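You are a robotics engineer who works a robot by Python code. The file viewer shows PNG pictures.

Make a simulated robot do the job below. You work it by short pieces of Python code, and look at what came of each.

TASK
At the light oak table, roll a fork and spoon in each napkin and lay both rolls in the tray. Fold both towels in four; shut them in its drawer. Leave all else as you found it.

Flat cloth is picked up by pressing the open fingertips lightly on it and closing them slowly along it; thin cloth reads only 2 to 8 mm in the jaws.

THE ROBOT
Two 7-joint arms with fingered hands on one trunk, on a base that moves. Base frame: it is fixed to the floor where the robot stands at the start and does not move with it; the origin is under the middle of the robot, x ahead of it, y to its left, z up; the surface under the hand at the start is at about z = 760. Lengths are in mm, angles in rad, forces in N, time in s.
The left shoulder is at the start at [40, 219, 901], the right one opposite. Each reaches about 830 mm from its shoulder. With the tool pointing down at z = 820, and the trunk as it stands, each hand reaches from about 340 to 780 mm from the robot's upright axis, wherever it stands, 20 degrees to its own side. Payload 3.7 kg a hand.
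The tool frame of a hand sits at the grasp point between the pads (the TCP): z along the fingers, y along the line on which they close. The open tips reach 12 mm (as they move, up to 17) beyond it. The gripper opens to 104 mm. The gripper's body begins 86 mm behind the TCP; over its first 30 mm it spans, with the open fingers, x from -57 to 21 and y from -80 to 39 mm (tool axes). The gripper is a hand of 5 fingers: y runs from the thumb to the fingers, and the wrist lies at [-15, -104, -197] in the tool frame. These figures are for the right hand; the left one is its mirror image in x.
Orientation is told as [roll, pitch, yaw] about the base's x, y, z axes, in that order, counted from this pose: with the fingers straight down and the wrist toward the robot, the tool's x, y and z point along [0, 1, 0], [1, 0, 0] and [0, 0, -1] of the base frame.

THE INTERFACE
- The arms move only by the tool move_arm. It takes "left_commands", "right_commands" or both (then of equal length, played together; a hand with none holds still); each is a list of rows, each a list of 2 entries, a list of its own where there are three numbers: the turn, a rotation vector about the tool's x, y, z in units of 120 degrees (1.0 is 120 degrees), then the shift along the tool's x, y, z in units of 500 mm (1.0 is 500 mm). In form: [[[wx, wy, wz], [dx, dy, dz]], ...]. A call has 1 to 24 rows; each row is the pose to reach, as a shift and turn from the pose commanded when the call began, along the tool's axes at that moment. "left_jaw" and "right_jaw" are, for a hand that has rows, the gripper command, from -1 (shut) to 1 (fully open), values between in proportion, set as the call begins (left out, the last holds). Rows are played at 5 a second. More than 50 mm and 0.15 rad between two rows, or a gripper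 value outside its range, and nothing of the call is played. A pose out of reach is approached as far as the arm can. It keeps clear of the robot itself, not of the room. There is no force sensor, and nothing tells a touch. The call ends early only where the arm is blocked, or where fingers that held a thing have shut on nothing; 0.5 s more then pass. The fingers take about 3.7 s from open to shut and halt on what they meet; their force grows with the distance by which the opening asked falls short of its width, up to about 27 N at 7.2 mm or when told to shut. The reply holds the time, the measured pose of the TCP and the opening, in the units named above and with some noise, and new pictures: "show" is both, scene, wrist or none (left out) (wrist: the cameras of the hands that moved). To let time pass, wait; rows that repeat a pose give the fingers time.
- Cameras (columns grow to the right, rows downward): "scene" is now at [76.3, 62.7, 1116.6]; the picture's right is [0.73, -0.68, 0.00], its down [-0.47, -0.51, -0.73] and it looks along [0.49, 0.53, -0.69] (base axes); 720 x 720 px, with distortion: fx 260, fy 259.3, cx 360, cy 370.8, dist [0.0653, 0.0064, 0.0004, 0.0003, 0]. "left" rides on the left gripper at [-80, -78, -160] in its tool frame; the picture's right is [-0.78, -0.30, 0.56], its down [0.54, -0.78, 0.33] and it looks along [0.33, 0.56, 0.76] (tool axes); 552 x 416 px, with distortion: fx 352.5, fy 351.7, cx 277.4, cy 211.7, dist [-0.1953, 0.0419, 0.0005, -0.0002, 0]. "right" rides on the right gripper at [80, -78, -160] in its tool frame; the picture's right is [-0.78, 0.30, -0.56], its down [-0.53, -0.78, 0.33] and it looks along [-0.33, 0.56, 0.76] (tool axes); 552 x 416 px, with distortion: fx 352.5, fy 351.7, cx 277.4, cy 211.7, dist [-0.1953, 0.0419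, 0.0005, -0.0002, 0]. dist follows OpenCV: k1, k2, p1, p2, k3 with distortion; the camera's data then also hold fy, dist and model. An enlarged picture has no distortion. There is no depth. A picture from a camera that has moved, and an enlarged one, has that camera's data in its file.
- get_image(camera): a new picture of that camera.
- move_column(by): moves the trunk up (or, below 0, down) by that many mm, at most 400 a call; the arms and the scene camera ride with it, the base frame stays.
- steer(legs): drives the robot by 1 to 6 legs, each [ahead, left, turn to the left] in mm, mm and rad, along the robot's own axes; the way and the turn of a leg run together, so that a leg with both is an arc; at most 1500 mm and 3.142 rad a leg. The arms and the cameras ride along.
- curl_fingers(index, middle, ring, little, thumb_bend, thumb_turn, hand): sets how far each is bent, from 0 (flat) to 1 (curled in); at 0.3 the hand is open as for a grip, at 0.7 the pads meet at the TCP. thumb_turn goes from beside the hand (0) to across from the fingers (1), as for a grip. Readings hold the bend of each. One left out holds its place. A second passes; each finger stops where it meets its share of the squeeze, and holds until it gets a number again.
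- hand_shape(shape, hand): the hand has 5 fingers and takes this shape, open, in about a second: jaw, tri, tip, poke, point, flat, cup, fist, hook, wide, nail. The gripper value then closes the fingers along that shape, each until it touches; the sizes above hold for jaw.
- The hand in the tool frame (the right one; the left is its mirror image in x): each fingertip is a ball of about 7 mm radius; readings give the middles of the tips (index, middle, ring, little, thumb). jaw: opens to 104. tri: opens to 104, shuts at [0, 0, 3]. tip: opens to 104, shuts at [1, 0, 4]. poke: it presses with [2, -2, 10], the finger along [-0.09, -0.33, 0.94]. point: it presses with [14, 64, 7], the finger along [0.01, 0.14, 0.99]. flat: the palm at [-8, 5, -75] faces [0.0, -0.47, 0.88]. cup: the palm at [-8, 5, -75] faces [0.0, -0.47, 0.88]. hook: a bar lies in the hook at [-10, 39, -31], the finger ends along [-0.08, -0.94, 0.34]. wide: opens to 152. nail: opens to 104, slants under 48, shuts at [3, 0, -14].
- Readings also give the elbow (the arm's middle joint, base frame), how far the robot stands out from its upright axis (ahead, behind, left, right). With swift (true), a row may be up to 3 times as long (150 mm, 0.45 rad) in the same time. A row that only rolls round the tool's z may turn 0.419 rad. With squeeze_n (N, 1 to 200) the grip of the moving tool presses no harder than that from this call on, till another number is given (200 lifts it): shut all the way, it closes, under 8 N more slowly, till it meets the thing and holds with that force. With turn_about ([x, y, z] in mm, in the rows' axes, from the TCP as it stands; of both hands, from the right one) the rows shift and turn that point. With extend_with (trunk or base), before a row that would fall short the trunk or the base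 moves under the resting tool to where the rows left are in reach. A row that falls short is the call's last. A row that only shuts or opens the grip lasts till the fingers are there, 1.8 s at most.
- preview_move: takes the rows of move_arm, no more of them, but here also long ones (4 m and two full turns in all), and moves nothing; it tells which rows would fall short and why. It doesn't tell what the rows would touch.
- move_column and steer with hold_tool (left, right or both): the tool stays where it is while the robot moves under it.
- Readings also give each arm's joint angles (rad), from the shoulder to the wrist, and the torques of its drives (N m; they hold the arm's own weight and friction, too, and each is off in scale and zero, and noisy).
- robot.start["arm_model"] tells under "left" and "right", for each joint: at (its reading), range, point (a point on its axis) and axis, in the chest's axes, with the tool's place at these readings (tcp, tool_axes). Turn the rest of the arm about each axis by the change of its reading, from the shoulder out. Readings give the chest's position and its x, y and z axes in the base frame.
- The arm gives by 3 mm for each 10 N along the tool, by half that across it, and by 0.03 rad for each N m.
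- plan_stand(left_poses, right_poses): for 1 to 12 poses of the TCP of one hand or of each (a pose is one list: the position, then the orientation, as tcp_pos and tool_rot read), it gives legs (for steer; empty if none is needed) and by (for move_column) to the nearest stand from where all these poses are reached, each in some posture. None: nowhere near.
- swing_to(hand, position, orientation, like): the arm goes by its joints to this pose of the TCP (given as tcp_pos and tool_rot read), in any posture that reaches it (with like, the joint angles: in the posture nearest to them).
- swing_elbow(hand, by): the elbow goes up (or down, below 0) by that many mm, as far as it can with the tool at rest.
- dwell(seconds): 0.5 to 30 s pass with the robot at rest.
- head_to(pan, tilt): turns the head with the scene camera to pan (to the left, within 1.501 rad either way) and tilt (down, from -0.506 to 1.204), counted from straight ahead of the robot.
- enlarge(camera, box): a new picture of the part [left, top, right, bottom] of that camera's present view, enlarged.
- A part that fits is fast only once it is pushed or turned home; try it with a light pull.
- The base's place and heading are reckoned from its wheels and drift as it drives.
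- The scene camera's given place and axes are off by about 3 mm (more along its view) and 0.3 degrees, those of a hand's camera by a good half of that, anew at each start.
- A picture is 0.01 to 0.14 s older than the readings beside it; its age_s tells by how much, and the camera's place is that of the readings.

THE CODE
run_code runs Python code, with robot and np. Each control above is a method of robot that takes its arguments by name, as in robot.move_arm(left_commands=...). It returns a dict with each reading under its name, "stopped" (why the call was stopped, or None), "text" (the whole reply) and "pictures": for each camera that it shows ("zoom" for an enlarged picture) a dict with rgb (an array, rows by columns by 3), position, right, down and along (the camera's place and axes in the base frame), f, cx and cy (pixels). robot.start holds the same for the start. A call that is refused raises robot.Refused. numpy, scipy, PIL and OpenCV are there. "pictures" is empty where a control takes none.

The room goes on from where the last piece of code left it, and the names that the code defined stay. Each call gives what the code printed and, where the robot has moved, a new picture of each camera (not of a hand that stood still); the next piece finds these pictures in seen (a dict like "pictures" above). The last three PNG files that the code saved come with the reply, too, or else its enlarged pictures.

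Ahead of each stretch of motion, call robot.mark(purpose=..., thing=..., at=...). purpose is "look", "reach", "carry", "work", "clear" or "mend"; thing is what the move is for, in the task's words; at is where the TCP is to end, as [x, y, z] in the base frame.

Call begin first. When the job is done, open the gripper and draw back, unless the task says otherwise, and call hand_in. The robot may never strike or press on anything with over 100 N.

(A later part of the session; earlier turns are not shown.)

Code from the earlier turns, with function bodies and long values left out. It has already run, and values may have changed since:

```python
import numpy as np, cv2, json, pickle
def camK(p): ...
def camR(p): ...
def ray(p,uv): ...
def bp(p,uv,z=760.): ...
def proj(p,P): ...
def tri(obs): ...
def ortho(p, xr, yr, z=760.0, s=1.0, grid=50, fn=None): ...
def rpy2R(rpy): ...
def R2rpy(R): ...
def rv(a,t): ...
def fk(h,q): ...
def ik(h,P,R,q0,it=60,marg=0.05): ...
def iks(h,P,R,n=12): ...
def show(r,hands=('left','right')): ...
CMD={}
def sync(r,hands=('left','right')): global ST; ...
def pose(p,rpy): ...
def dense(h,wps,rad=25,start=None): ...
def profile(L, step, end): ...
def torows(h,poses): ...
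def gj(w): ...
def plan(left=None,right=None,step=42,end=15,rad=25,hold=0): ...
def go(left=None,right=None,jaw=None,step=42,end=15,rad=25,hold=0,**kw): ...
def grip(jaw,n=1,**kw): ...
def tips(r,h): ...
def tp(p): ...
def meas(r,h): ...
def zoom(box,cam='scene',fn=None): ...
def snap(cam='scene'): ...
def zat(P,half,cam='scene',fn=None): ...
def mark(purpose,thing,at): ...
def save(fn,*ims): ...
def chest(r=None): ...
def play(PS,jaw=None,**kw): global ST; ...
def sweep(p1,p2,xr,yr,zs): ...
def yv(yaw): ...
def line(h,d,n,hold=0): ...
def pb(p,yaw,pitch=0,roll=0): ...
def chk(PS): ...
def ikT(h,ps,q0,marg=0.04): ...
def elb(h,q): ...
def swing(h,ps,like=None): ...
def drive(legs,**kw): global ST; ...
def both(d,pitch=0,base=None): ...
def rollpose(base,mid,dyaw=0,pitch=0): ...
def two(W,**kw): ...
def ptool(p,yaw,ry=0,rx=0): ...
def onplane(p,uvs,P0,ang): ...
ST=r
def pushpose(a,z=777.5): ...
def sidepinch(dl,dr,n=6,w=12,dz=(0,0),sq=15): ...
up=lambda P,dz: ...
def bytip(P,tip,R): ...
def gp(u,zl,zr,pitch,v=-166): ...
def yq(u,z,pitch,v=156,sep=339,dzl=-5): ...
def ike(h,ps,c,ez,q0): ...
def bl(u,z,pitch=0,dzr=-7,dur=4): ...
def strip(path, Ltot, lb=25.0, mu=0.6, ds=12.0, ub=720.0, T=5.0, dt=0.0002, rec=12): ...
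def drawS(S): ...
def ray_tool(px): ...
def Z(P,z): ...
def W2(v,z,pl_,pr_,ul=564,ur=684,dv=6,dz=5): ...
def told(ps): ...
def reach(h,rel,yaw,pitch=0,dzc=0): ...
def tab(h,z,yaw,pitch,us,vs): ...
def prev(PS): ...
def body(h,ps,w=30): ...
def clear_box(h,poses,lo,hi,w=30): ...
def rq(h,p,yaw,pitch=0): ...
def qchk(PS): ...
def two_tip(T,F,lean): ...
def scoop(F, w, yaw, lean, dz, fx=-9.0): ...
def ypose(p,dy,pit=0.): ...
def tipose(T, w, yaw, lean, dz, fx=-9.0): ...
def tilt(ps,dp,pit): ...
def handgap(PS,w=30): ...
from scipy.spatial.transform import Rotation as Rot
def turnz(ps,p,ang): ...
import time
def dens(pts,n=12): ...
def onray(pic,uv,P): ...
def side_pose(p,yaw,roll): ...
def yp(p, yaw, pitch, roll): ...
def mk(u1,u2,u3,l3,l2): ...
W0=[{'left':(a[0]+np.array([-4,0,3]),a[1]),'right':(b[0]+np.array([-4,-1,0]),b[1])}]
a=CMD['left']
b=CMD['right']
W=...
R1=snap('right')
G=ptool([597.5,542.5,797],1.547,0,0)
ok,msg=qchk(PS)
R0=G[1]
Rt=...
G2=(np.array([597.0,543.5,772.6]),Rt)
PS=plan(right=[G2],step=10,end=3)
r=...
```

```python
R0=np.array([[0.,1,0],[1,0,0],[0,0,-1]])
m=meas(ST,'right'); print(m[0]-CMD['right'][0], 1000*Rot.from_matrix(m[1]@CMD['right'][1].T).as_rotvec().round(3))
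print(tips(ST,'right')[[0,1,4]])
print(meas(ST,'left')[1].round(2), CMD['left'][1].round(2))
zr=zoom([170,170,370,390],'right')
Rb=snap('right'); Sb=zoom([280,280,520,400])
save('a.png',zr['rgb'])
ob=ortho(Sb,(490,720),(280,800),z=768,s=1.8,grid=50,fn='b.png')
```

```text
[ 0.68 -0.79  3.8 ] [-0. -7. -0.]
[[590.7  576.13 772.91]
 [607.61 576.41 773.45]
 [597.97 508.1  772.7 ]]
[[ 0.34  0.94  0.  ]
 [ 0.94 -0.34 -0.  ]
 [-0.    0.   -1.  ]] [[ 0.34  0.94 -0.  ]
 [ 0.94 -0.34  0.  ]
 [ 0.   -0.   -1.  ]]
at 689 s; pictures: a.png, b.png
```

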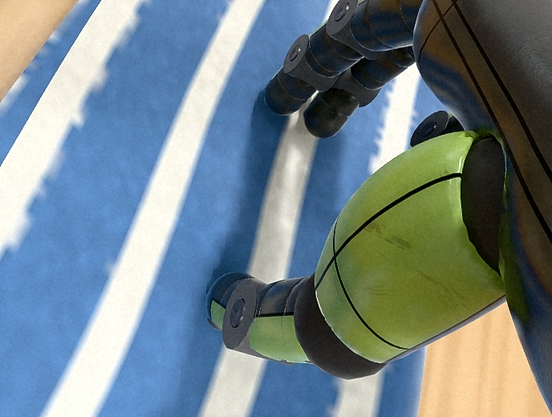

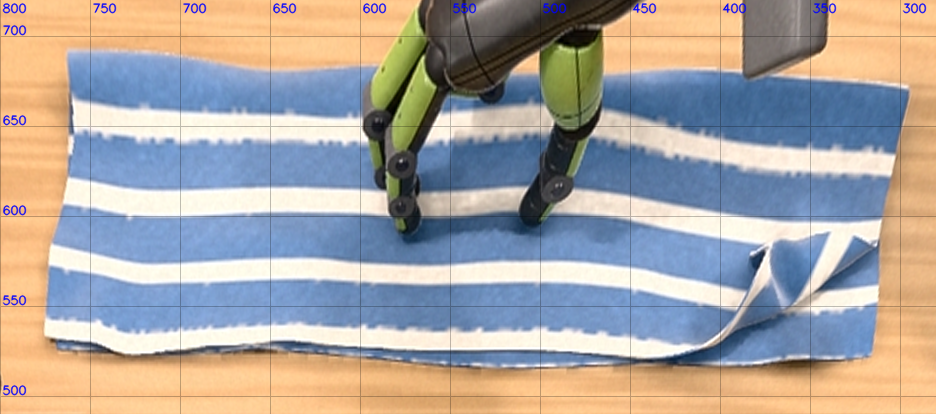

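```python
r=sidepinch(None,0,n=7,w=13); print(r['stopped']); print(tips(r,'right')[[0,1,4]])
Sa=zoom([280,280,520,400]); oa=ortho(Sa,(490,720),(280,800),z=768,s=1.8,grid=50,fn='b.png')
zr=zoom([60,140,370,400],'right'); save('a.png',zr['rgb'])
```

```text
right at [598.05 543.16 775.6 ] err [ 1.05 -0.34  3.  ] rpy [-0.01 -0.04  1.55] rerr [ 3. -7.  2.] w 14.3 q [ 1.27  0.39 -1.42  0.9   1.98 -1.12 -1.24] elb [ 346.18  306.69 1017.  ]
None
[[589.67 557.09 772.16]
 [607.15 555.89 772.45]
 [598.37 529.4  771.48]]
at 692 s; pictures: scene, right, b.png, a.png
```

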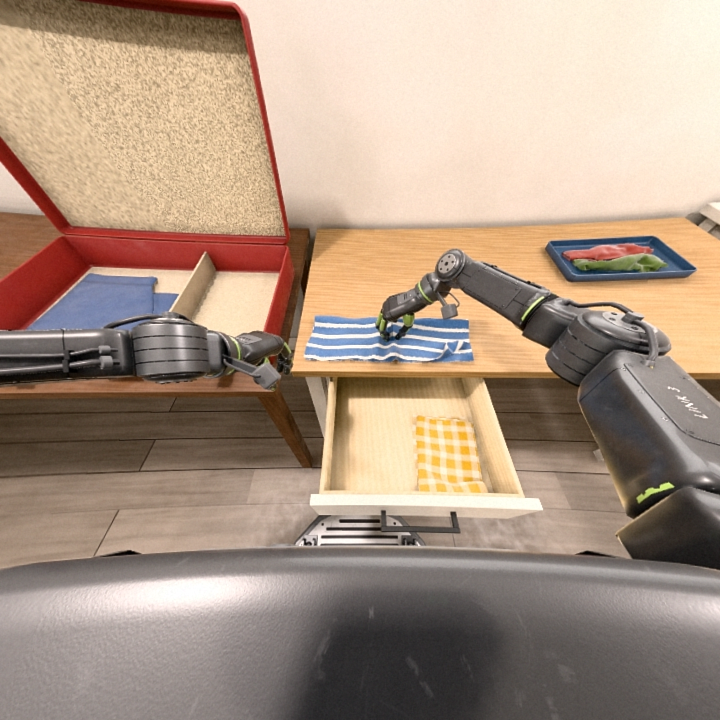

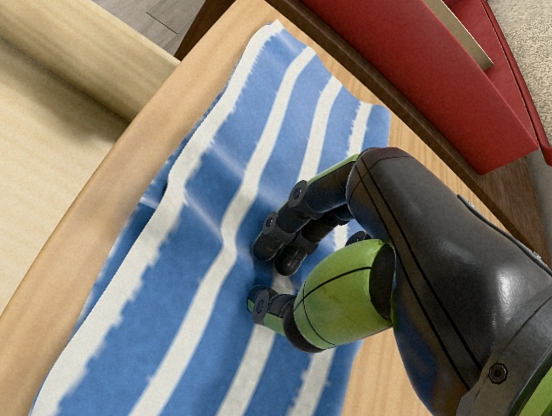

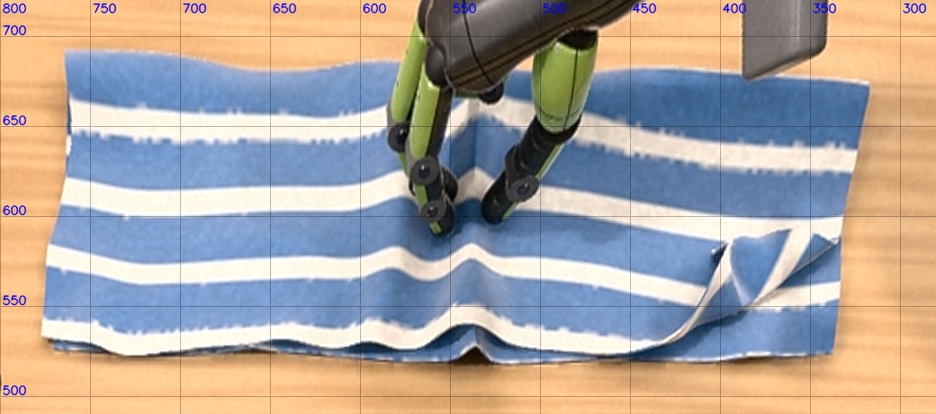

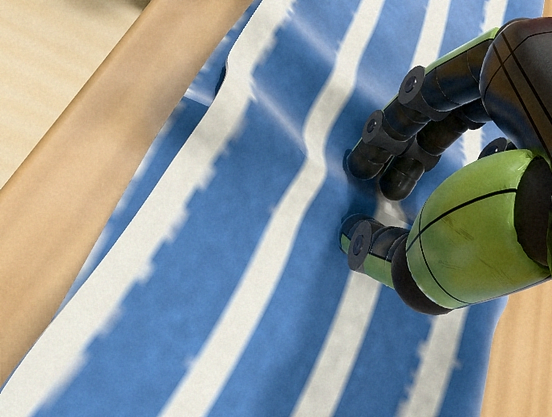

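```python
Rg=CMD['right'][1]
mark('mend','blue towel',[597,555,786])
PS={'right':[(np.array(p,float),Rg) for p in ([597,543.5,778],[597,545,784],[597,548,788],[597,552,789],[597,555,788],[597,555,786])]}
if qchk(PS)[0]:
    r=play(PS,jaw={'right':48}); print(r['stopped']); print(tips(r,'right')[[0,1,4]])
Sa=zoom([280,280,520,400]); oa=ortho(Sa,(490,720),(280,800),z=768,s=1.8,grid=50,fn='b.png')
```

```text
right at [597.54 553.94 786.7 ] err [ 0.54 -1.06  0.7 ] rpy [-0.   -0.04  1.55] rerr [ 2. -3.  2.] w 48.4 q [ 1.29  0.38 -1.42  0.92  1.97 -1.13 -1.2 ] elb [ 347.59  309.52 1020.9 ]
None
[[589.24 585.56 783.63]
 [606.92 584.27 783.75]
 [596.37 522.48 782.63]]
at 693 s; pictures: scene, right, b.png
```

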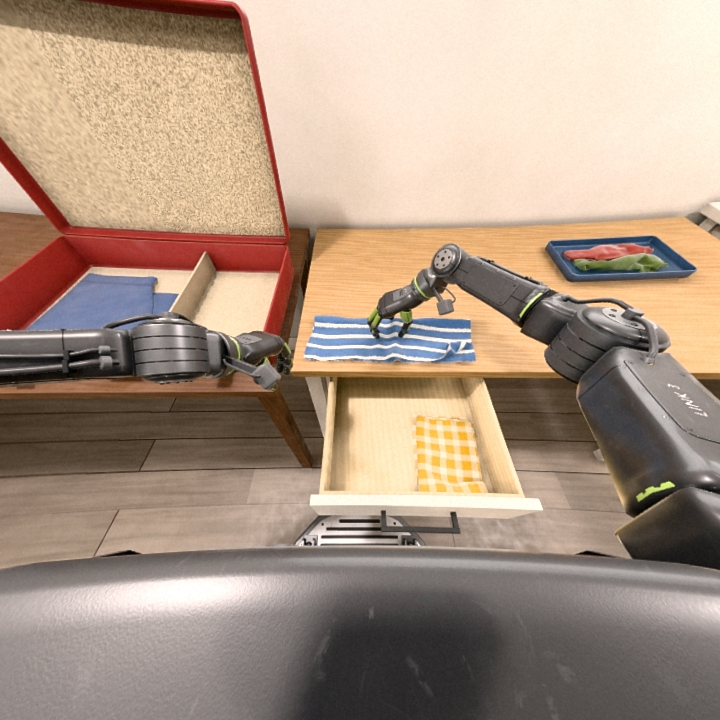

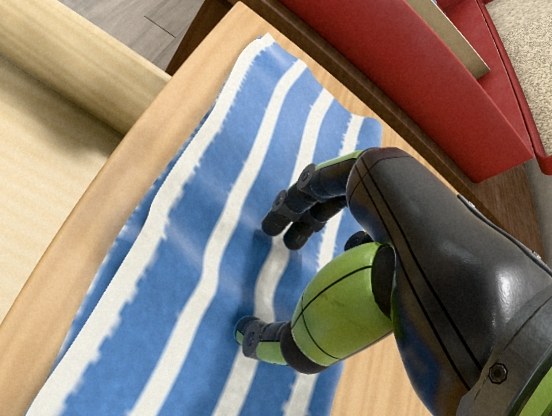

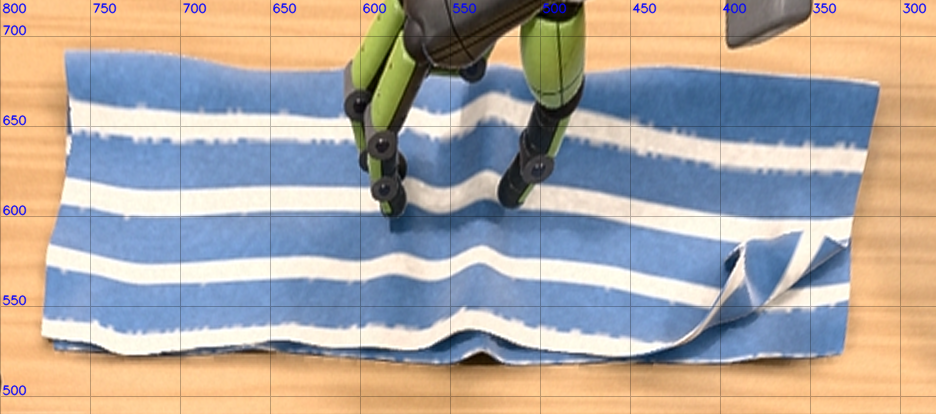

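```python
mark('work','blue towel',[597,571,772.6])
PS={'right':[(np.array(p,float),Rg) for p in ([597,554.5,779],[597,554,774.5],[597,554,772.6])]}
r=play(PS); print(r['stopped']); print(tips(r,'right')[[0,1,4]])
r=sidepinch(None,17,n=7,w=13); print(r['stopped']); print(tips(r,'right')[[0,1,4]])
Sa=zoom([280,280,520,400]); oa=ortho(Sa,(490,720),(280,800),z=768,s=1.8,grid=50,fn='b.png')
zr=zoom([60,140,370,400],'right'); save('a.png',zr['rgb'])
```

```text
right at [598.07 553.36 775.9 ] err [ 1.07 -0.64  3.3 ] rpy [-0.01 -0.04  1.55] rerr [ 2. -5.  1.] w 48.7 q [ 1.27  0.37 -1.41  0.89  1.96 -1.12 -1.22] elb [ 347.16  313.62 1015.9 ]
None
[[589.81 584.99 772.82]
 [607.48 583.68 772.97]
 [596.87 521.91 771.83]]
right at [597.88 570.65 775.1 ] err [ 0.48 -0.34  2.5 ] rpy [-0.01 -0.04  1.55] rerr [ 3. -5.  2.] w 8.4 q [ 1.27  0.33 -1.41  0.88  1.95 -1.11 -1.2 ] elb [ 350.48  324.27 1013.9 ]
None
[[590.18 579.31 773.08]
 [607.   575.89 774.35]
 [596.38 561.05 773.23]]
at 696 s; pictures: scene, right, b.png, a.png
```

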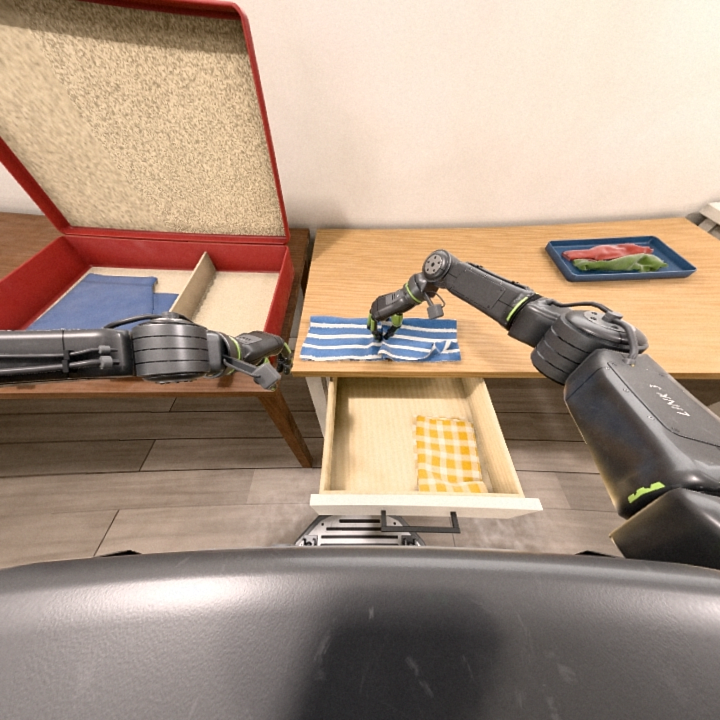

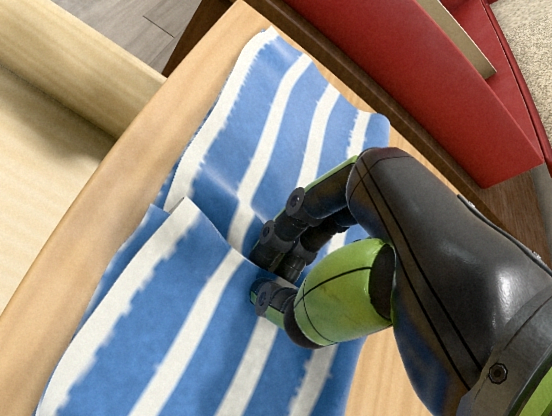

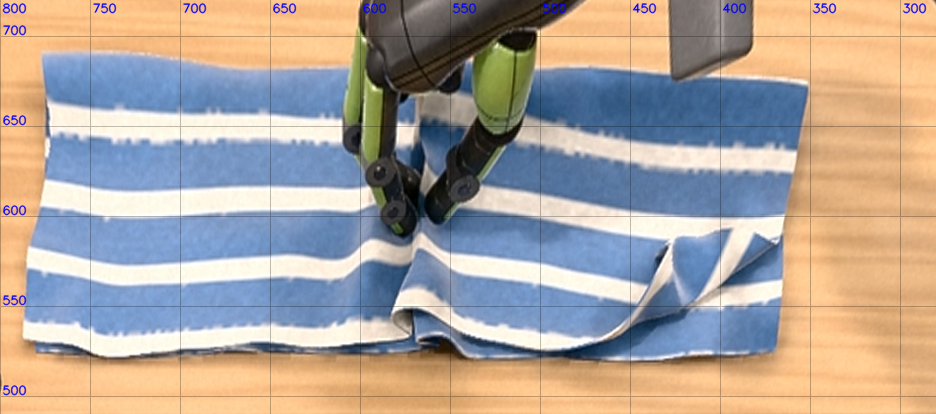

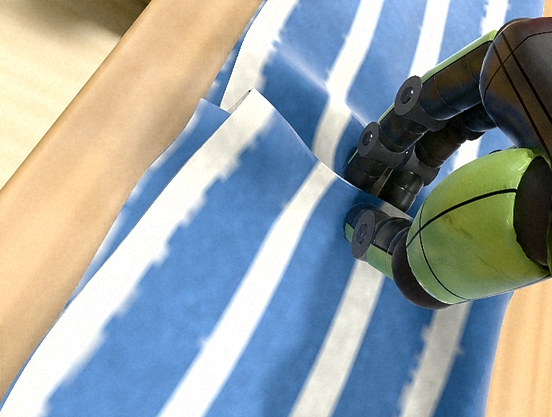

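```python
r=grip({'right':0},squeeze_n=18); print(r['stopped']); print(tips(r,'right')[[0,1,4]])
p0=CMD['right'][0]
mark('work','blue towel',[597,571,835])
PS=plan(right=[(p0+np.array([0,2,62]),Rg)],step=12,end=6)
if qchk(PS)[0]:
    r=play(PS); print(r['stopped'])
Sa=zoom([290,270,490,390]); save('b.png',Sa['rgb'])
zr=zoom([60,140,370,416],'right'); save('a.png',zr['rgb'])
```

```text
right at [597.94 571.05 775.4 ] err [0.53 0.05 2.8 ] rpy [-0.01 -0.04  1.55] rerr [ 3. -5.  2.] w 3.9 q [ 1.27  0.33 -1.41  0.88  1.95 -1.11 -1.2 ] elb [ 350.48  324.27 1013.9 ]
None
[[589.25 575.94 772.83]
 [606.93 574.71 774.09]
 [596.43 561.44 773.53]]
right at [597.89 572.17 834.9 ] err [ 0.49 -0.83  0.3 ] rpy [-0.   -0.04  1.55] rerr [ 2. -3.  3.] w 0.0 q [ 1.37  0.37 -1.42  0.97  1.97 -1.16 -1.09] elb [ 354.11  311.33 1046.2 ]
None
at 699 s; pictures: scene, right, b.png, a.png
```

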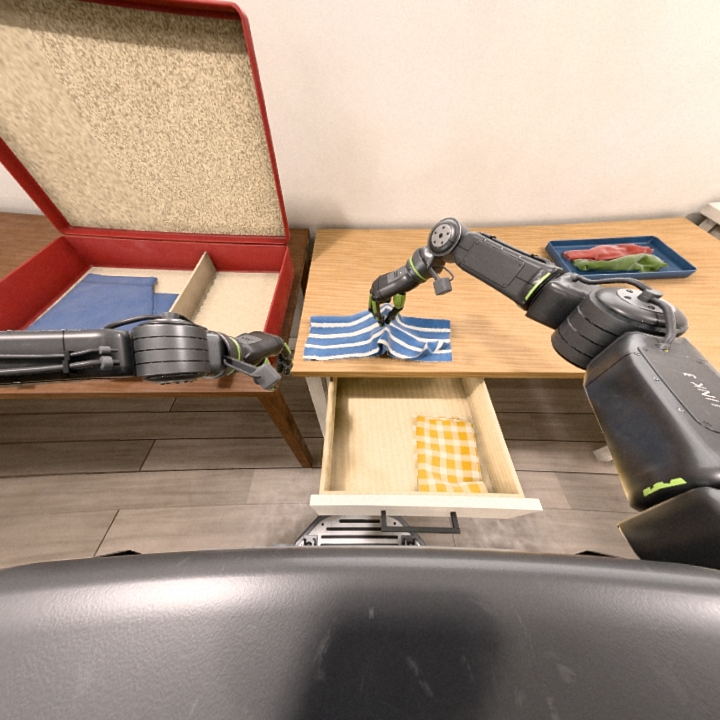

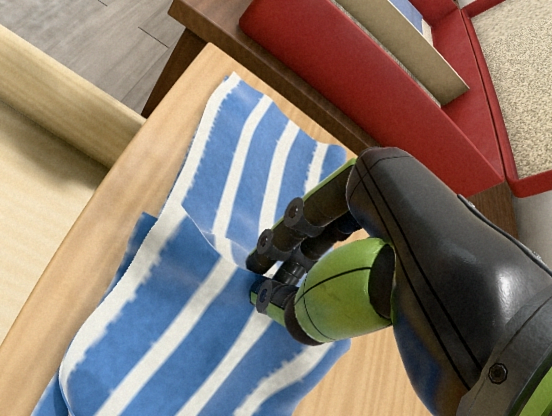

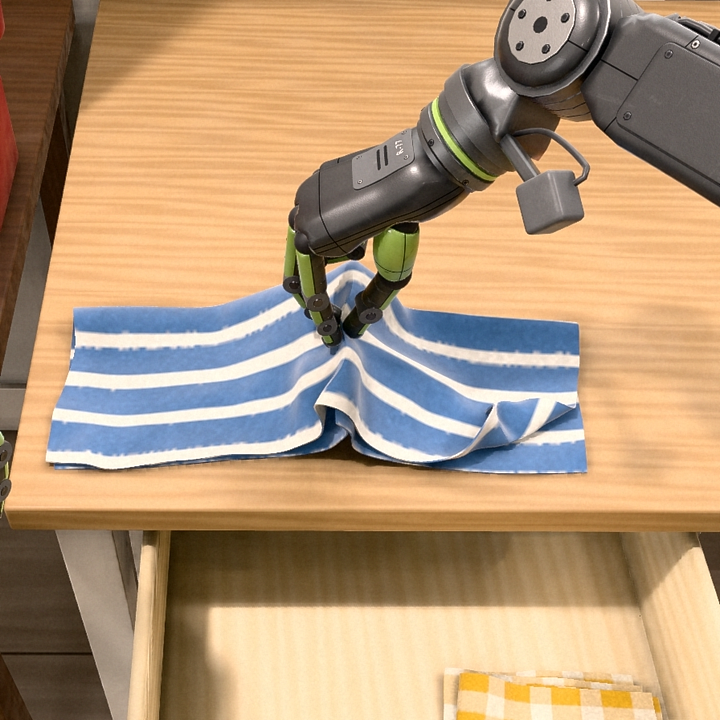

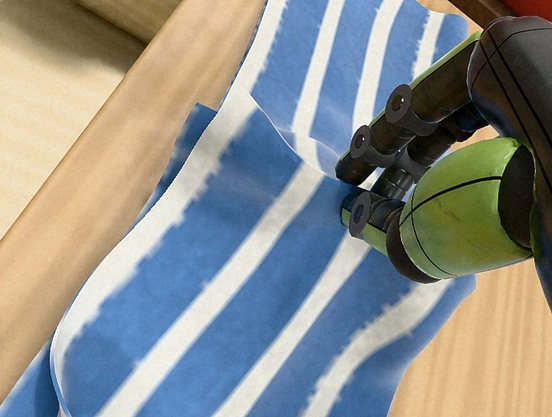

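```python
Sz=zoom([362,325,402,365]); save('a.png',Sz['rgb'])
print(tri([(Sa,(347,437)),(zr,(198,103))]), tri([(Sa,(328,393)),(zr,(250,92))]))
Lz=snap('left'); save('b.png',Lz['rgb'])
print(proj(Lz,[520,570,790]))
print(tips(ST,'right')[[0,1,4]], ST['right_bend'])
```

```text
(array([519.83, 571.05, 816.54]), [6.45927369080736, 6.459273690807458]) (array([535.81, 580.49, 837.  ]), [1.1373932152129076, 1.1373932152128485])
[403.94  18.73]
[[587.8  576.72 831.23]
 [609.17 575.28 831.05]
 [598.28 561.46 831.8 ]] [0.7, 0.71, 1.0, 1.0, 0.68, 1.0]
at 699 s; pictures: a.png, b.png
```

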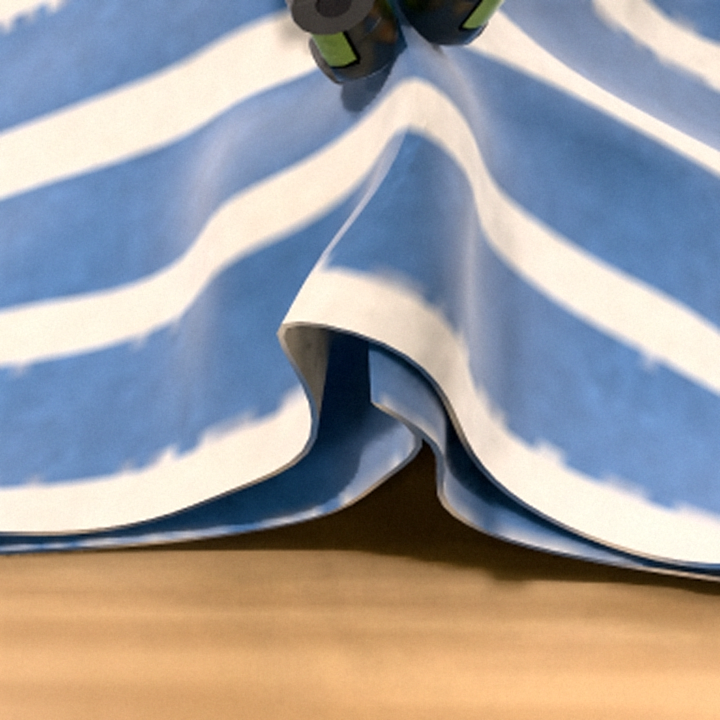

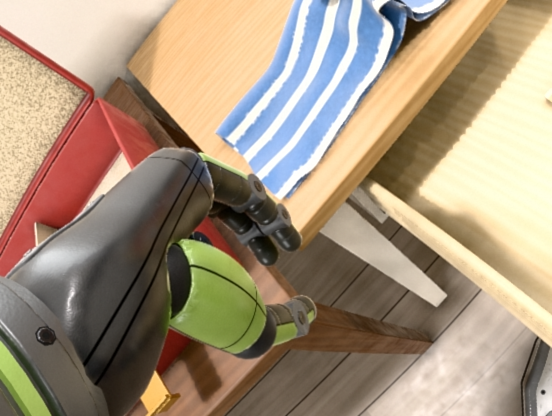

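```python
Wp=[(np.array([600,576,960.]),Rg), ptool([605,580,1015],1.35,0,0), pb([640,595,1025],0.0,-0.1)]
PS=plan(right=Wp,step=22,end=8,rad=25)
ok,msg=qchk(PS); print(len(PS['right']),ok,msg)
if ok:
    mark('work','blue towel',[640,595,1025])
    r=play(PS); print(r['stopped'])
    time.sleep(1.5)
    Sa=zoom([300,200,460,360]); save('b.png',Sa['rgb'])
    Lz=snap('left'); save('a.png',Lz['rgb'])
```

```text
29 True 
right at [ 640.09  594.29 1025.7 ] err [ 0.09 -0.71  0.7 ] rpy [-0.  -0.1  0. ] rerr [-5. -1.  0.] w 0.0 q [ 1.94  0.29 -1.77  1.35  1.25 -1.21  1.16] elb [ 347.3   336.83 1208.1 ]
None
at 707 s; pictures: scene, right, b.png, a.png
```

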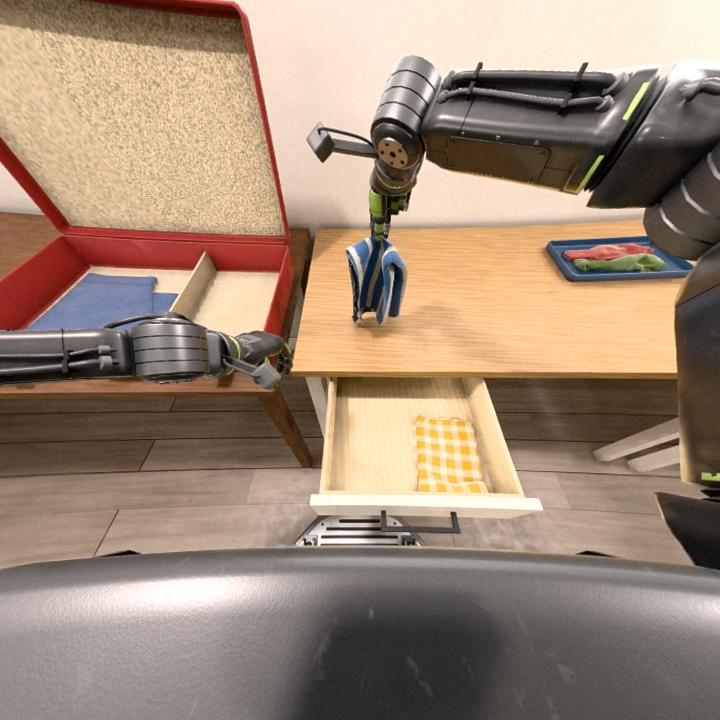

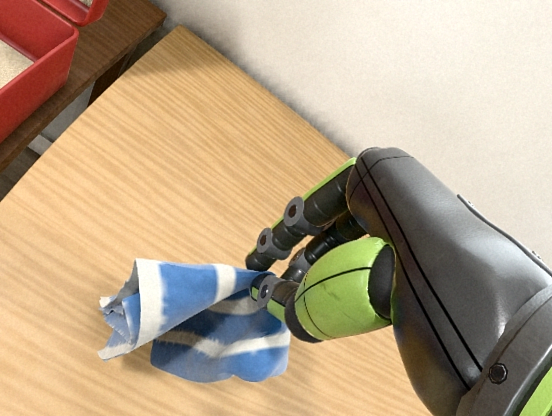

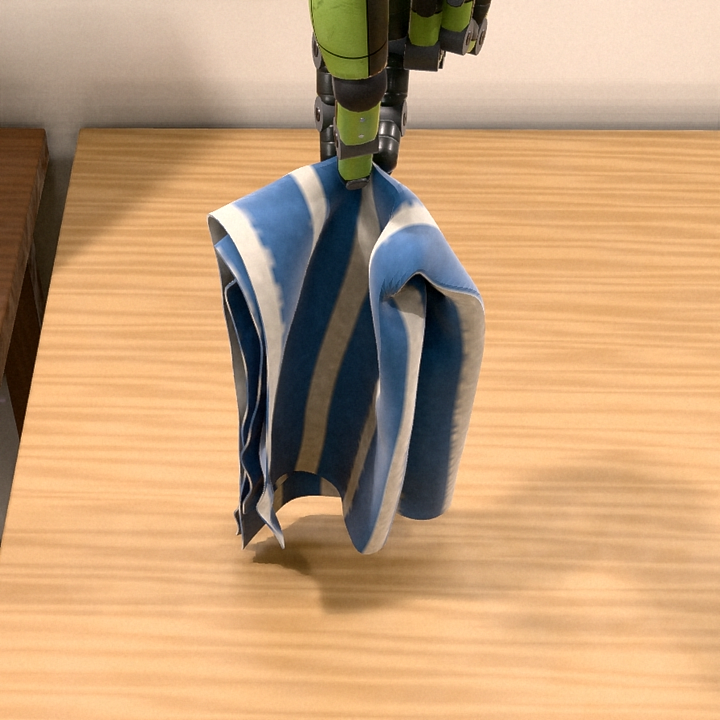

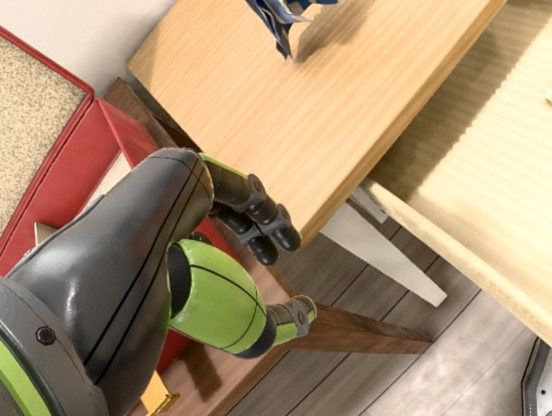

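```python
Wp=[pb([560,595,1022],0,-0.05), pb([548,595,1006],0,0), pb([612,595,978],0,0.05), pb([728,595,822],0,-0.1)]
PS=plan(right=Wp,step=18,end=8,rad=15)
ok,msg=qchk(PS); print(len(PS['right']),ok,msg)
if ok:
    mark('work','blue towel',[728,595,822])
    r=play(PS); print(r['stopped'])
    time.sleep(0.5)
    Sa=zoom([300,240,460,390]); save('b.png',Sa['rgb'])
    Lz=snap('left'); save('a.png',Lz['rgb'])
```

```text
22 True 
right at [728.38 594.48 822.9 ] err [ 0.38 -0.52  0.9 ] rpy [ 0.  -0.1  0. ] rerr [ 0. -5.  5.] w 0.0 q [ 1.52  0.07 -1.87  0.79  1.09 -0.82  1.04] elb [ 373.39  405.87 1078.8 ]
None
at 712 s; pictures: scene, right, b.png, a.png
```

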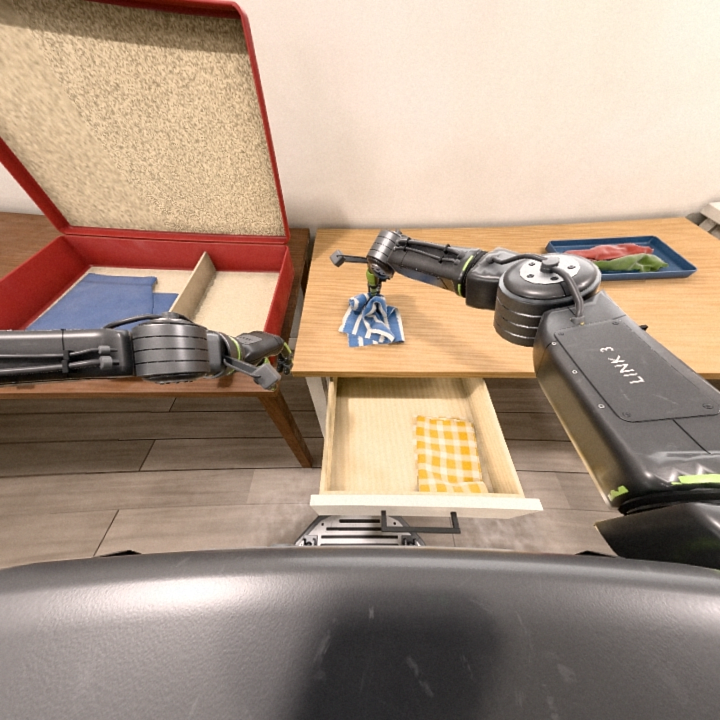

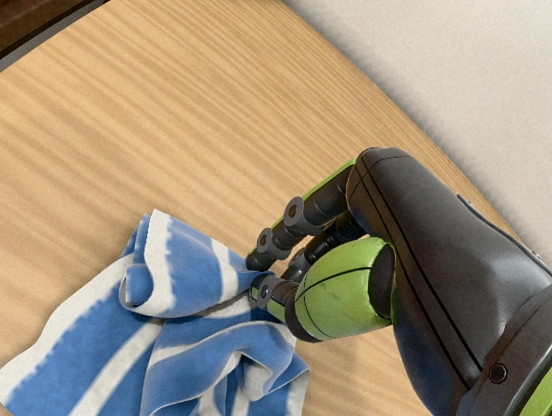

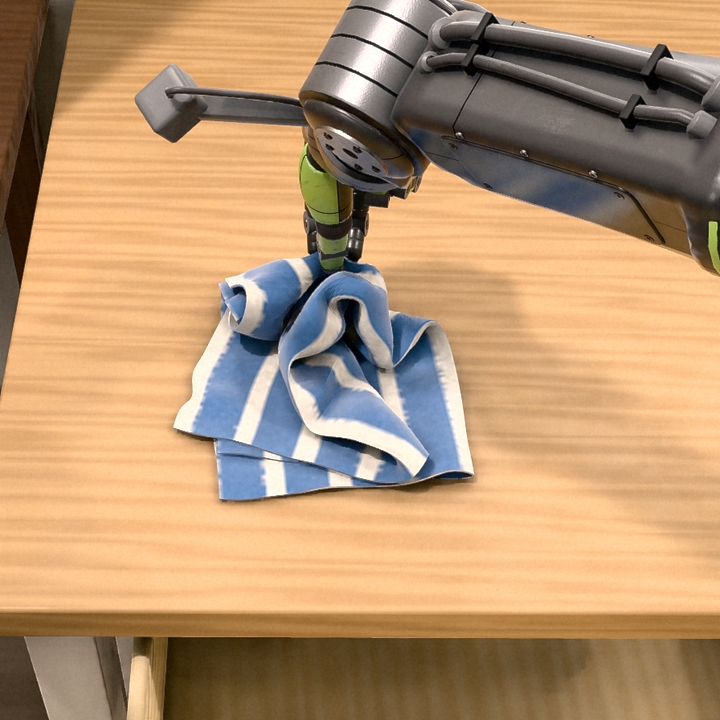

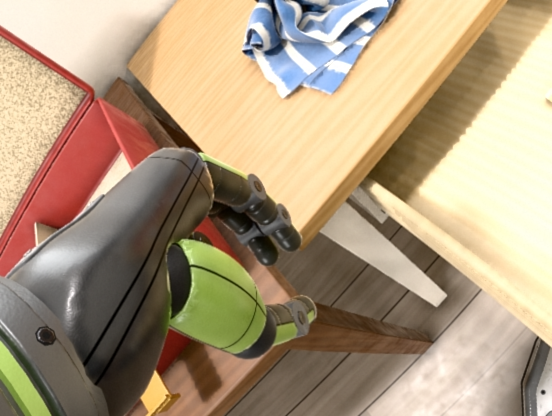

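```python
Sa=zoom([330,280,410,355]); save('b.png',Sa['rgb'])
oa=ortho(Sa,(540,760),(480,740),z=768,s=3,grid=25,fn='c.png')
Lz=zoom([235,0,375,105],'left'); save('a.png',Lz['rgb'])
print(ST['trunk travel left (down, up)'], chest()[0])
```

```text
[-339.0, 132.0] [  17.72  627.37 1101.2 ]
at 712 s; pictures: b.png, c.png, a.png
```

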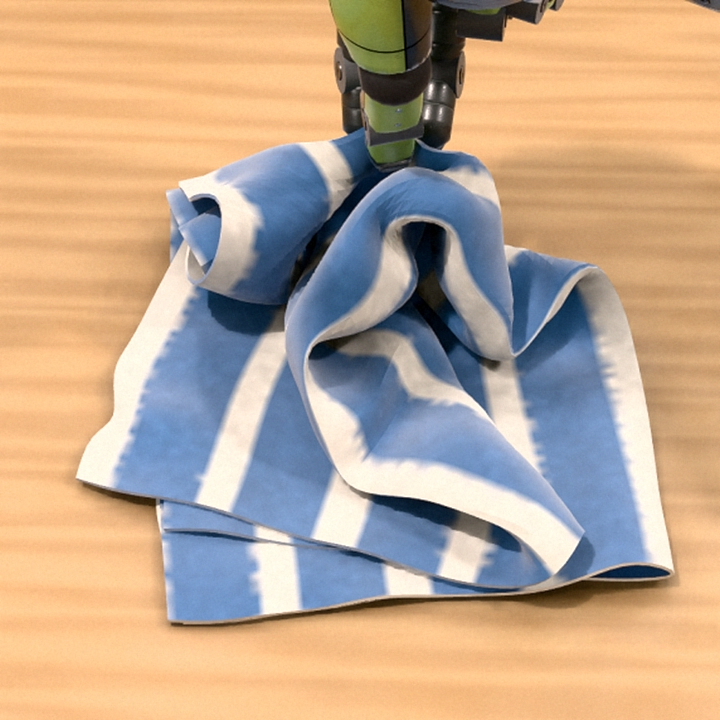

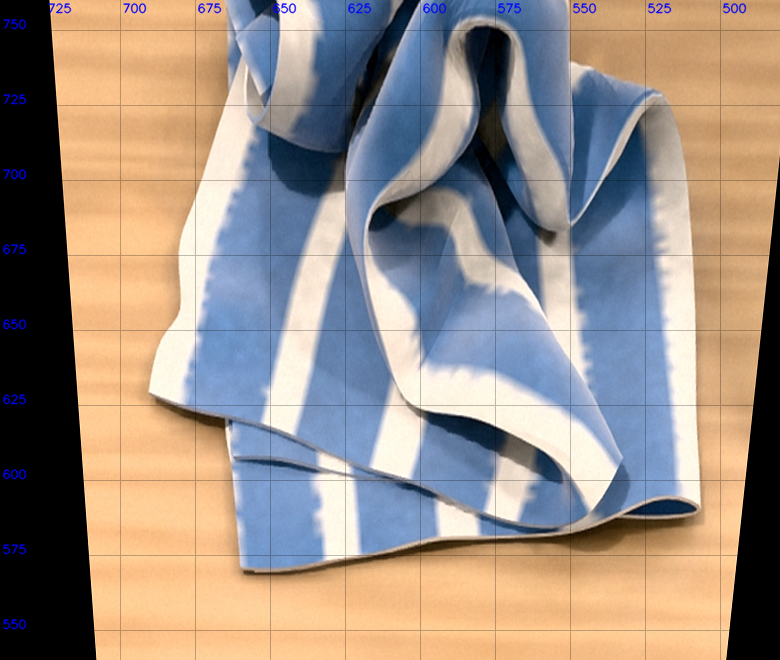

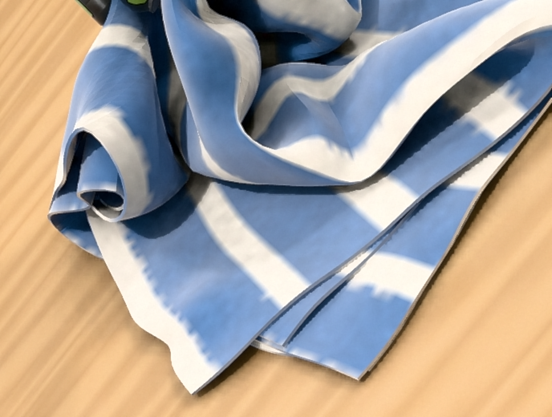

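```python
b=CMD['right']
Lpre=ptool([572,655,810],-0.35,0.18,0); Rpre=ptool([590,517,810],0.35,-0.18,0)
print(Lpre[1].round(2)); print(Rpre[1].round(2))
Wx=[{'left':CMD['left'],'right':(b[0]+np.array([6,0,-6]),b[1])},
    {'left':pb([420,780,862],-0.35,0),'right':(b[0]+np.array([0,-8,40]),b[1])},
    {'left':ptool([480,735,860],-0.35,0.08,0),'right':ptool([640,520,865],0.3,-0.15,0)},
    {'left':Lpre,'right':Rpre}]
PS=two(Wx[1:],step=26,end=10)
print(len(PS['left']),qchk(PS),handgap(PS), handgap({'left':[Lpre],'right':[Rpre]}))
```

```text
[[ 0.34  0.94  0.06]
 [ 0.92 -0.34  0.17]
 [ 0.18  0.   -0.98]]
[[-0.34  0.94  0.06]
 [ 0.92  0.34 -0.17]
 [-0.18  0.   -0.98]]
11 (True, '') -39 -39
at 712 s; pictures: scene
```

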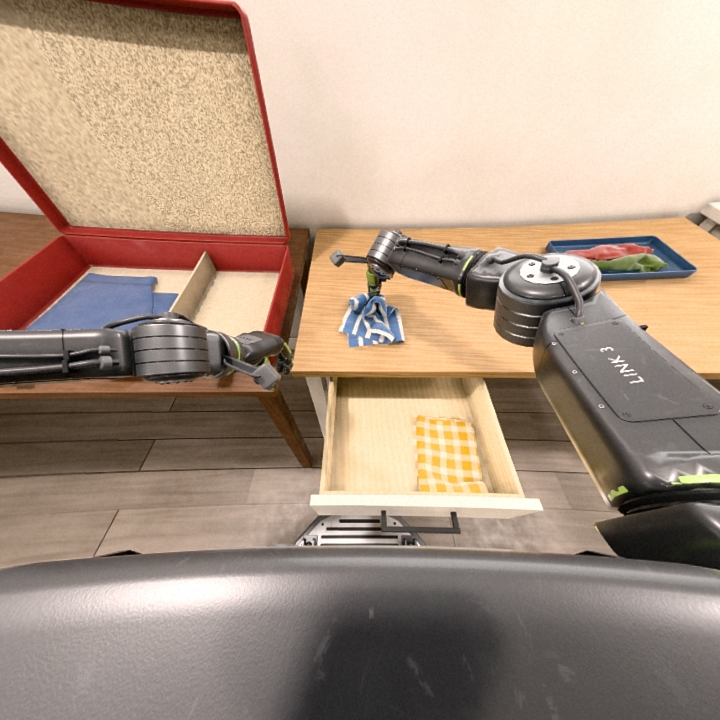

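```python
Lpre=ptool([565,660,812],-0.38,-0.22,0); Rpre=ptool([585,512,815],0.38,0.22,0)
Wx=[{'left':pb([410,785,860],-0.35,0),'right':(b[0]+np.array([8,-4,42]),b[1])},
    {'left':ptool([470,745,860],-0.38,-0.12,0),'right':ptool([650,515,868],0.3,0.18,0)},
    {'left':Lpre,'right':Rpre}]
PS=two(Wx,step=26,end=10)
print(len(PS['left']),qchk(PS),handgap(PS), handgap({'left':[Lpre],'right':[Rpre]}))
if qchk(PS)[0] and handgap(PS)>15:
    mark('mend','blue towel',[585,512,815])
    P0={'right':[(b[0]+np.array([3*i,0,-2*i]),b[1]) for i in (1,2,3)]}
    r=play(P0,jaw={'right':38}); print(r['stopped'])
    PS=two(Wx,step=26,end=10)
    r=play(PS,jaw={'left':36}); print(r['stopped'])
    Sa=zoom([325,280,420,365]); save('b.png',Sa['rgb'])
    Lz=zoom([170,140,450,380],'left'); save('a.png',Lz['rgb'])
    Rz=zoom([100,140,380,380],'right'); save('c.png',Rz['rgb'])
```

```text
11 (True, '') 67 67
right at [737.55 594.3  816.7 ] err [ 0.55 -0.7   0.7 ] rpy [ 0.  -0.1  0. ] rerr [ 0. -3.  5.] w 38.1 q [ 1.49  0.02 -1.85  0.68  1.12 -0.79  0.97] elb [ 372.17  420.18 1070.  ]
None
left at [564.28 660.42 810.7 ] err [-0.72  0.42 -1.3 ] rpy [-0.22 -0.   -0.38] rerr [-3. -2. -1.] w 35.0 q [ 1.5   0.54 -1.79  1.61  1.1  -0.72  0.99] elb [ 333.95  993.12 1076.1 ]
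right at [585.24 510.33 816.2 ] err [ 0.24 -1.67  1.2 ] rpy [ 0.22 -0.    0.38] rerr [-1. -2. -0.] w 38.6 q [ 1.52  0.71 -1.81  1.57  1.31 -0.65  0.69] elb [ 309.12  214.97 1085.  ]
None
at 716 s; pictures: scene, right, left, b.png, a.png, c.png
```

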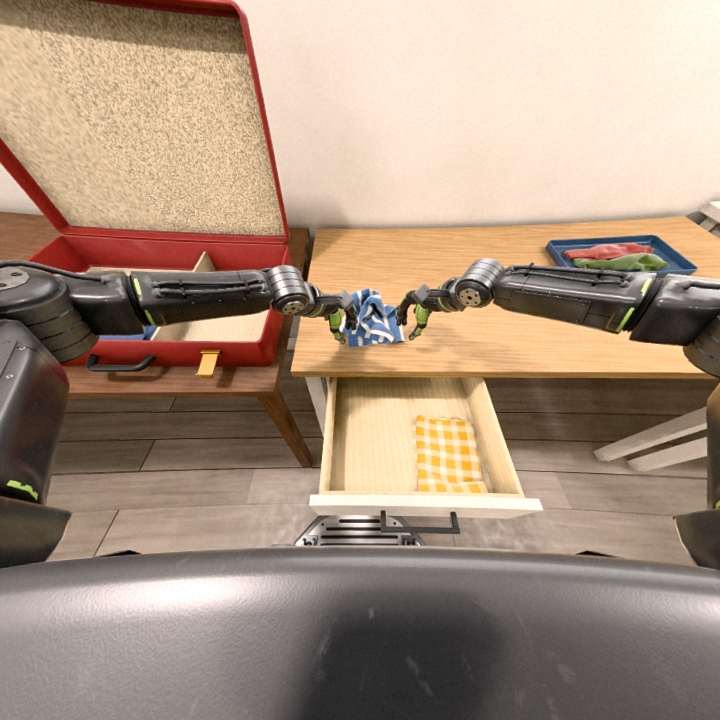

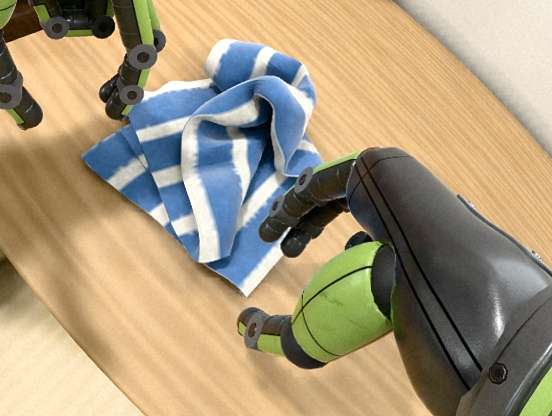

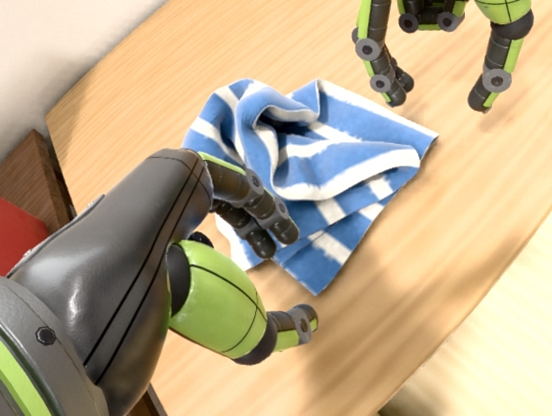

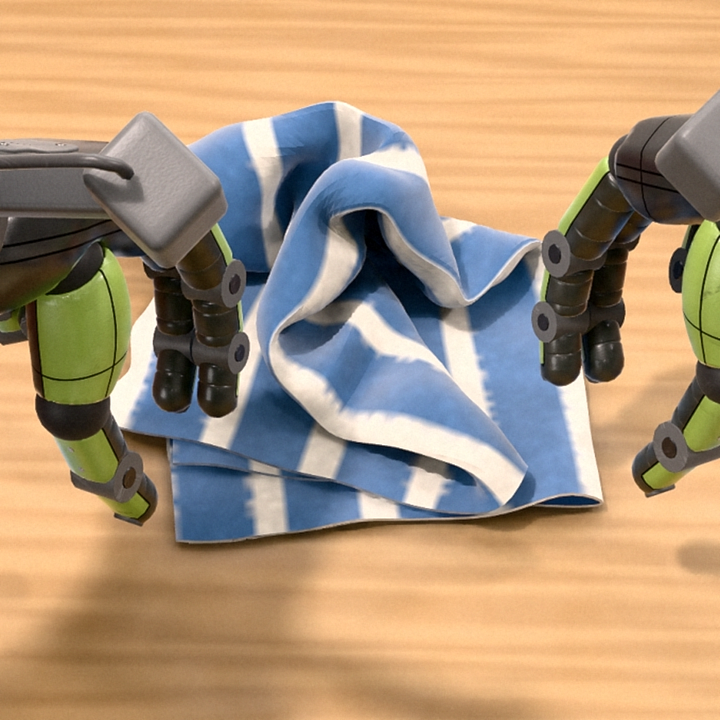

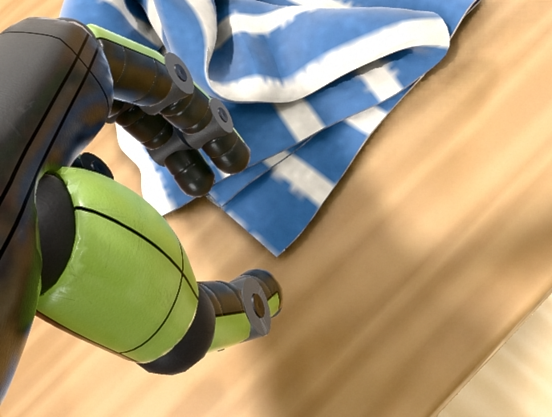

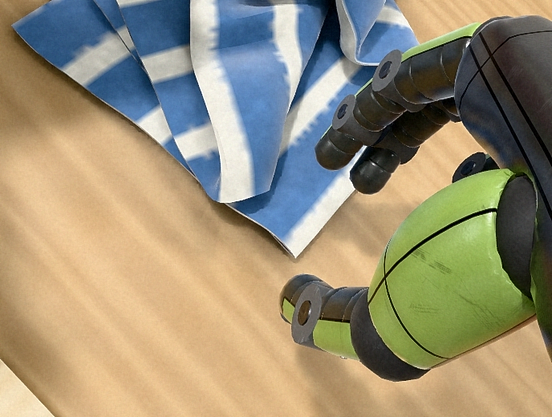

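```python
Lz=zoom([270,215,390,305],'left'); 
Rz=zoom([70,120,190,230],'right')
Sz=zoom([343,333,383,353])
save('a.png',Lz['rgb'],Rz['rgb']); save('b.png',Sz['rgb'])
Lp=snap('left'); Rp=snap('right')
o1=ortho(Lp,(545,660),(490,700),z=761,s=3,grid=10)
o2=ortho(Rp,(545,660),(490,700),z=766.5,s=3,grid=10)
save('c.png',o1,o2)
```

```text
at 716 s; pictures: a.png, b.png, c.png
```

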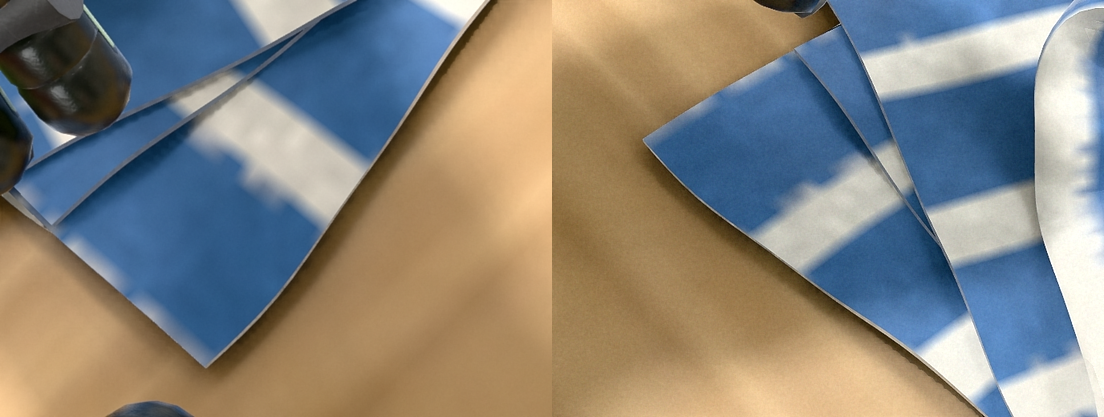

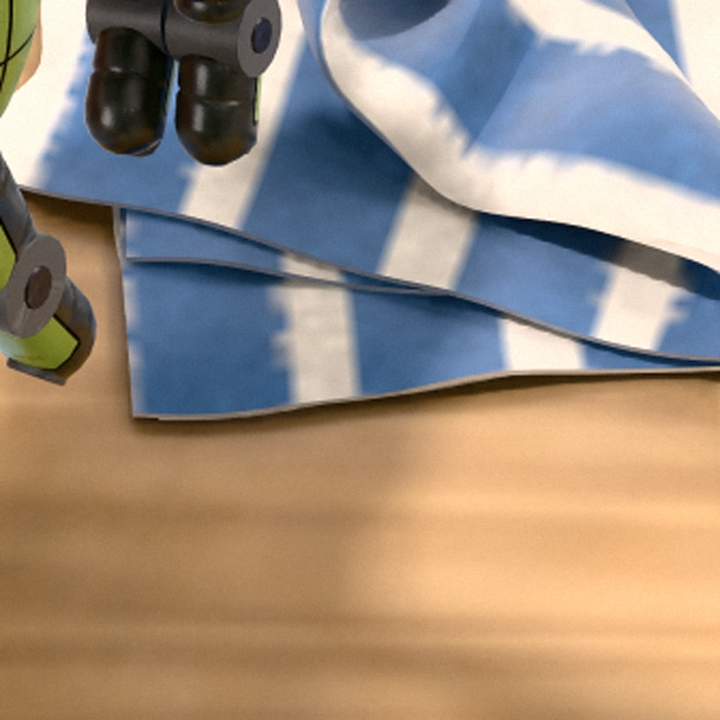

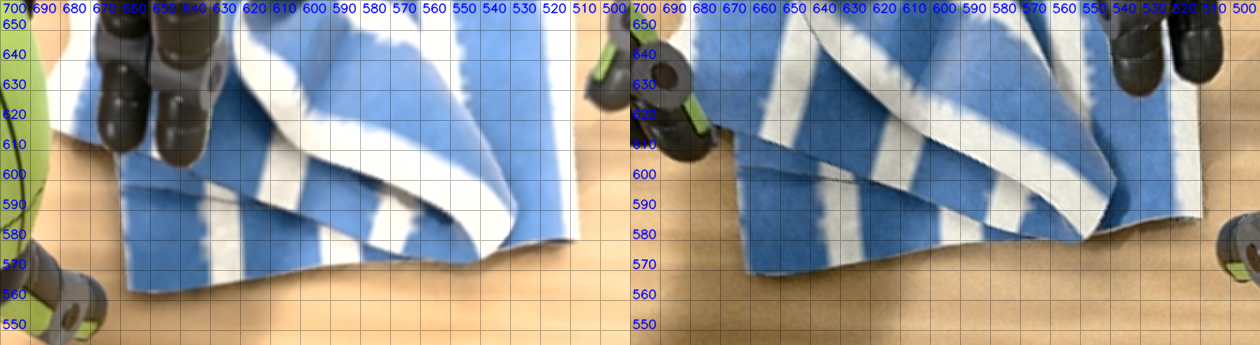

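```python
print(tri([(Sa,(335,440)),(Lp,(283,198)),(Rp,(183,140))]))
print(tri([(Sa,(272,350)),(Lp,(268,155)),(Rp,(190,113))]))
print(tri([(Sa,(527,465)),(Lp,(419,155)),(Rp,(228,256))]))
print(tri([(Sa,(500,512)),(Lp,(419,167)),(Rp,(200,262))]))
print(tri([(Sa,(603,503)),(Lp,(438,136)),(Rp,(247,297))]))
print(tri([(Sa,(177,543)),(Lp,(317,296)),(Rp,(81,155))]))
print(tri([(Sa,(420,450)),(Lp,(350,180)),(Rp,(190,200))]))
```

```text
(array([624.34, 616.13, 777.41]), [16.666162732360352, 8.588752036028419, 9.075585889844145])
(array([625.05, 620.03, 816.58]), [8.694242719532195, 7.591199735744999, 1.22897132429171])
(array([581.46, 538.15, 787.68]), [5.694192749815389, 12.978964260747281, 7.495484085760237])
(array([572.11, 546.29, 779.13]), [1.8745706582985644, 5.87519414597176, 4.105126569156783])
(array([583.18, 509.27, 768.9 ]), [4.093724288347448, 7.210421284629996, 3.3858269467752464])
(array([563.41, 657.51, 772.59]), [2.2353389930947163, 5.409593133270434, 3.965037989810646])
(array([598.84, 579.48, 782.  ]), [6.675033075155147, 5.653077665635625, 2.33154810967737])
at 716 s; pictures: none, as the robot has not moved
```

```python
def shift(pic,d):
    q=dict(pic); q['position']=np.array(pic['position'])+np.array(d,float); return q
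Lz=zoom([240,110,450,270],'left'); Rz=zoom([120,80,330,300],'right'); Sz=zoom([345,295,410,355])
save('a.png',Lz['rgb']); save('b.png',Rz['rgb']); save('c.png',Sz['rgb'])
Ls=shift(Lp,(7,3,8)); Rs=shift(Rp,(1.5,-2.5,2.5))
for a_,b_,c_ in [((177,543),(317,296),(81,155)),((603,503),(438,136),(247,297)),((527,465),(417,150),(226,256)),((500,512),(419,167),(200,262)),((420,450),(350,180),(190,200)),((335,440),(300,198),(183,150))]:
    P,e=tri([(Sa,a_),(Ls,b_),(Rs,c_)]); print(P.round(0),np.round(e,1))
```

```text
[571. 660. 767.] [0.3 0.7 0.9]
[591. 506. 763.] [1.7 2.2 0.6]
[590. 536. 783.] [2.5 5.3 2.9]
[580. 545. 773.] [0.3 1.1 1.1]
[608. 579. 776.] [6.9 4.9 3.1]
[629. 612. 770.] [12.9  6.4  6.8]
at 716 s; pictures: a.png, b.png, c.png
```

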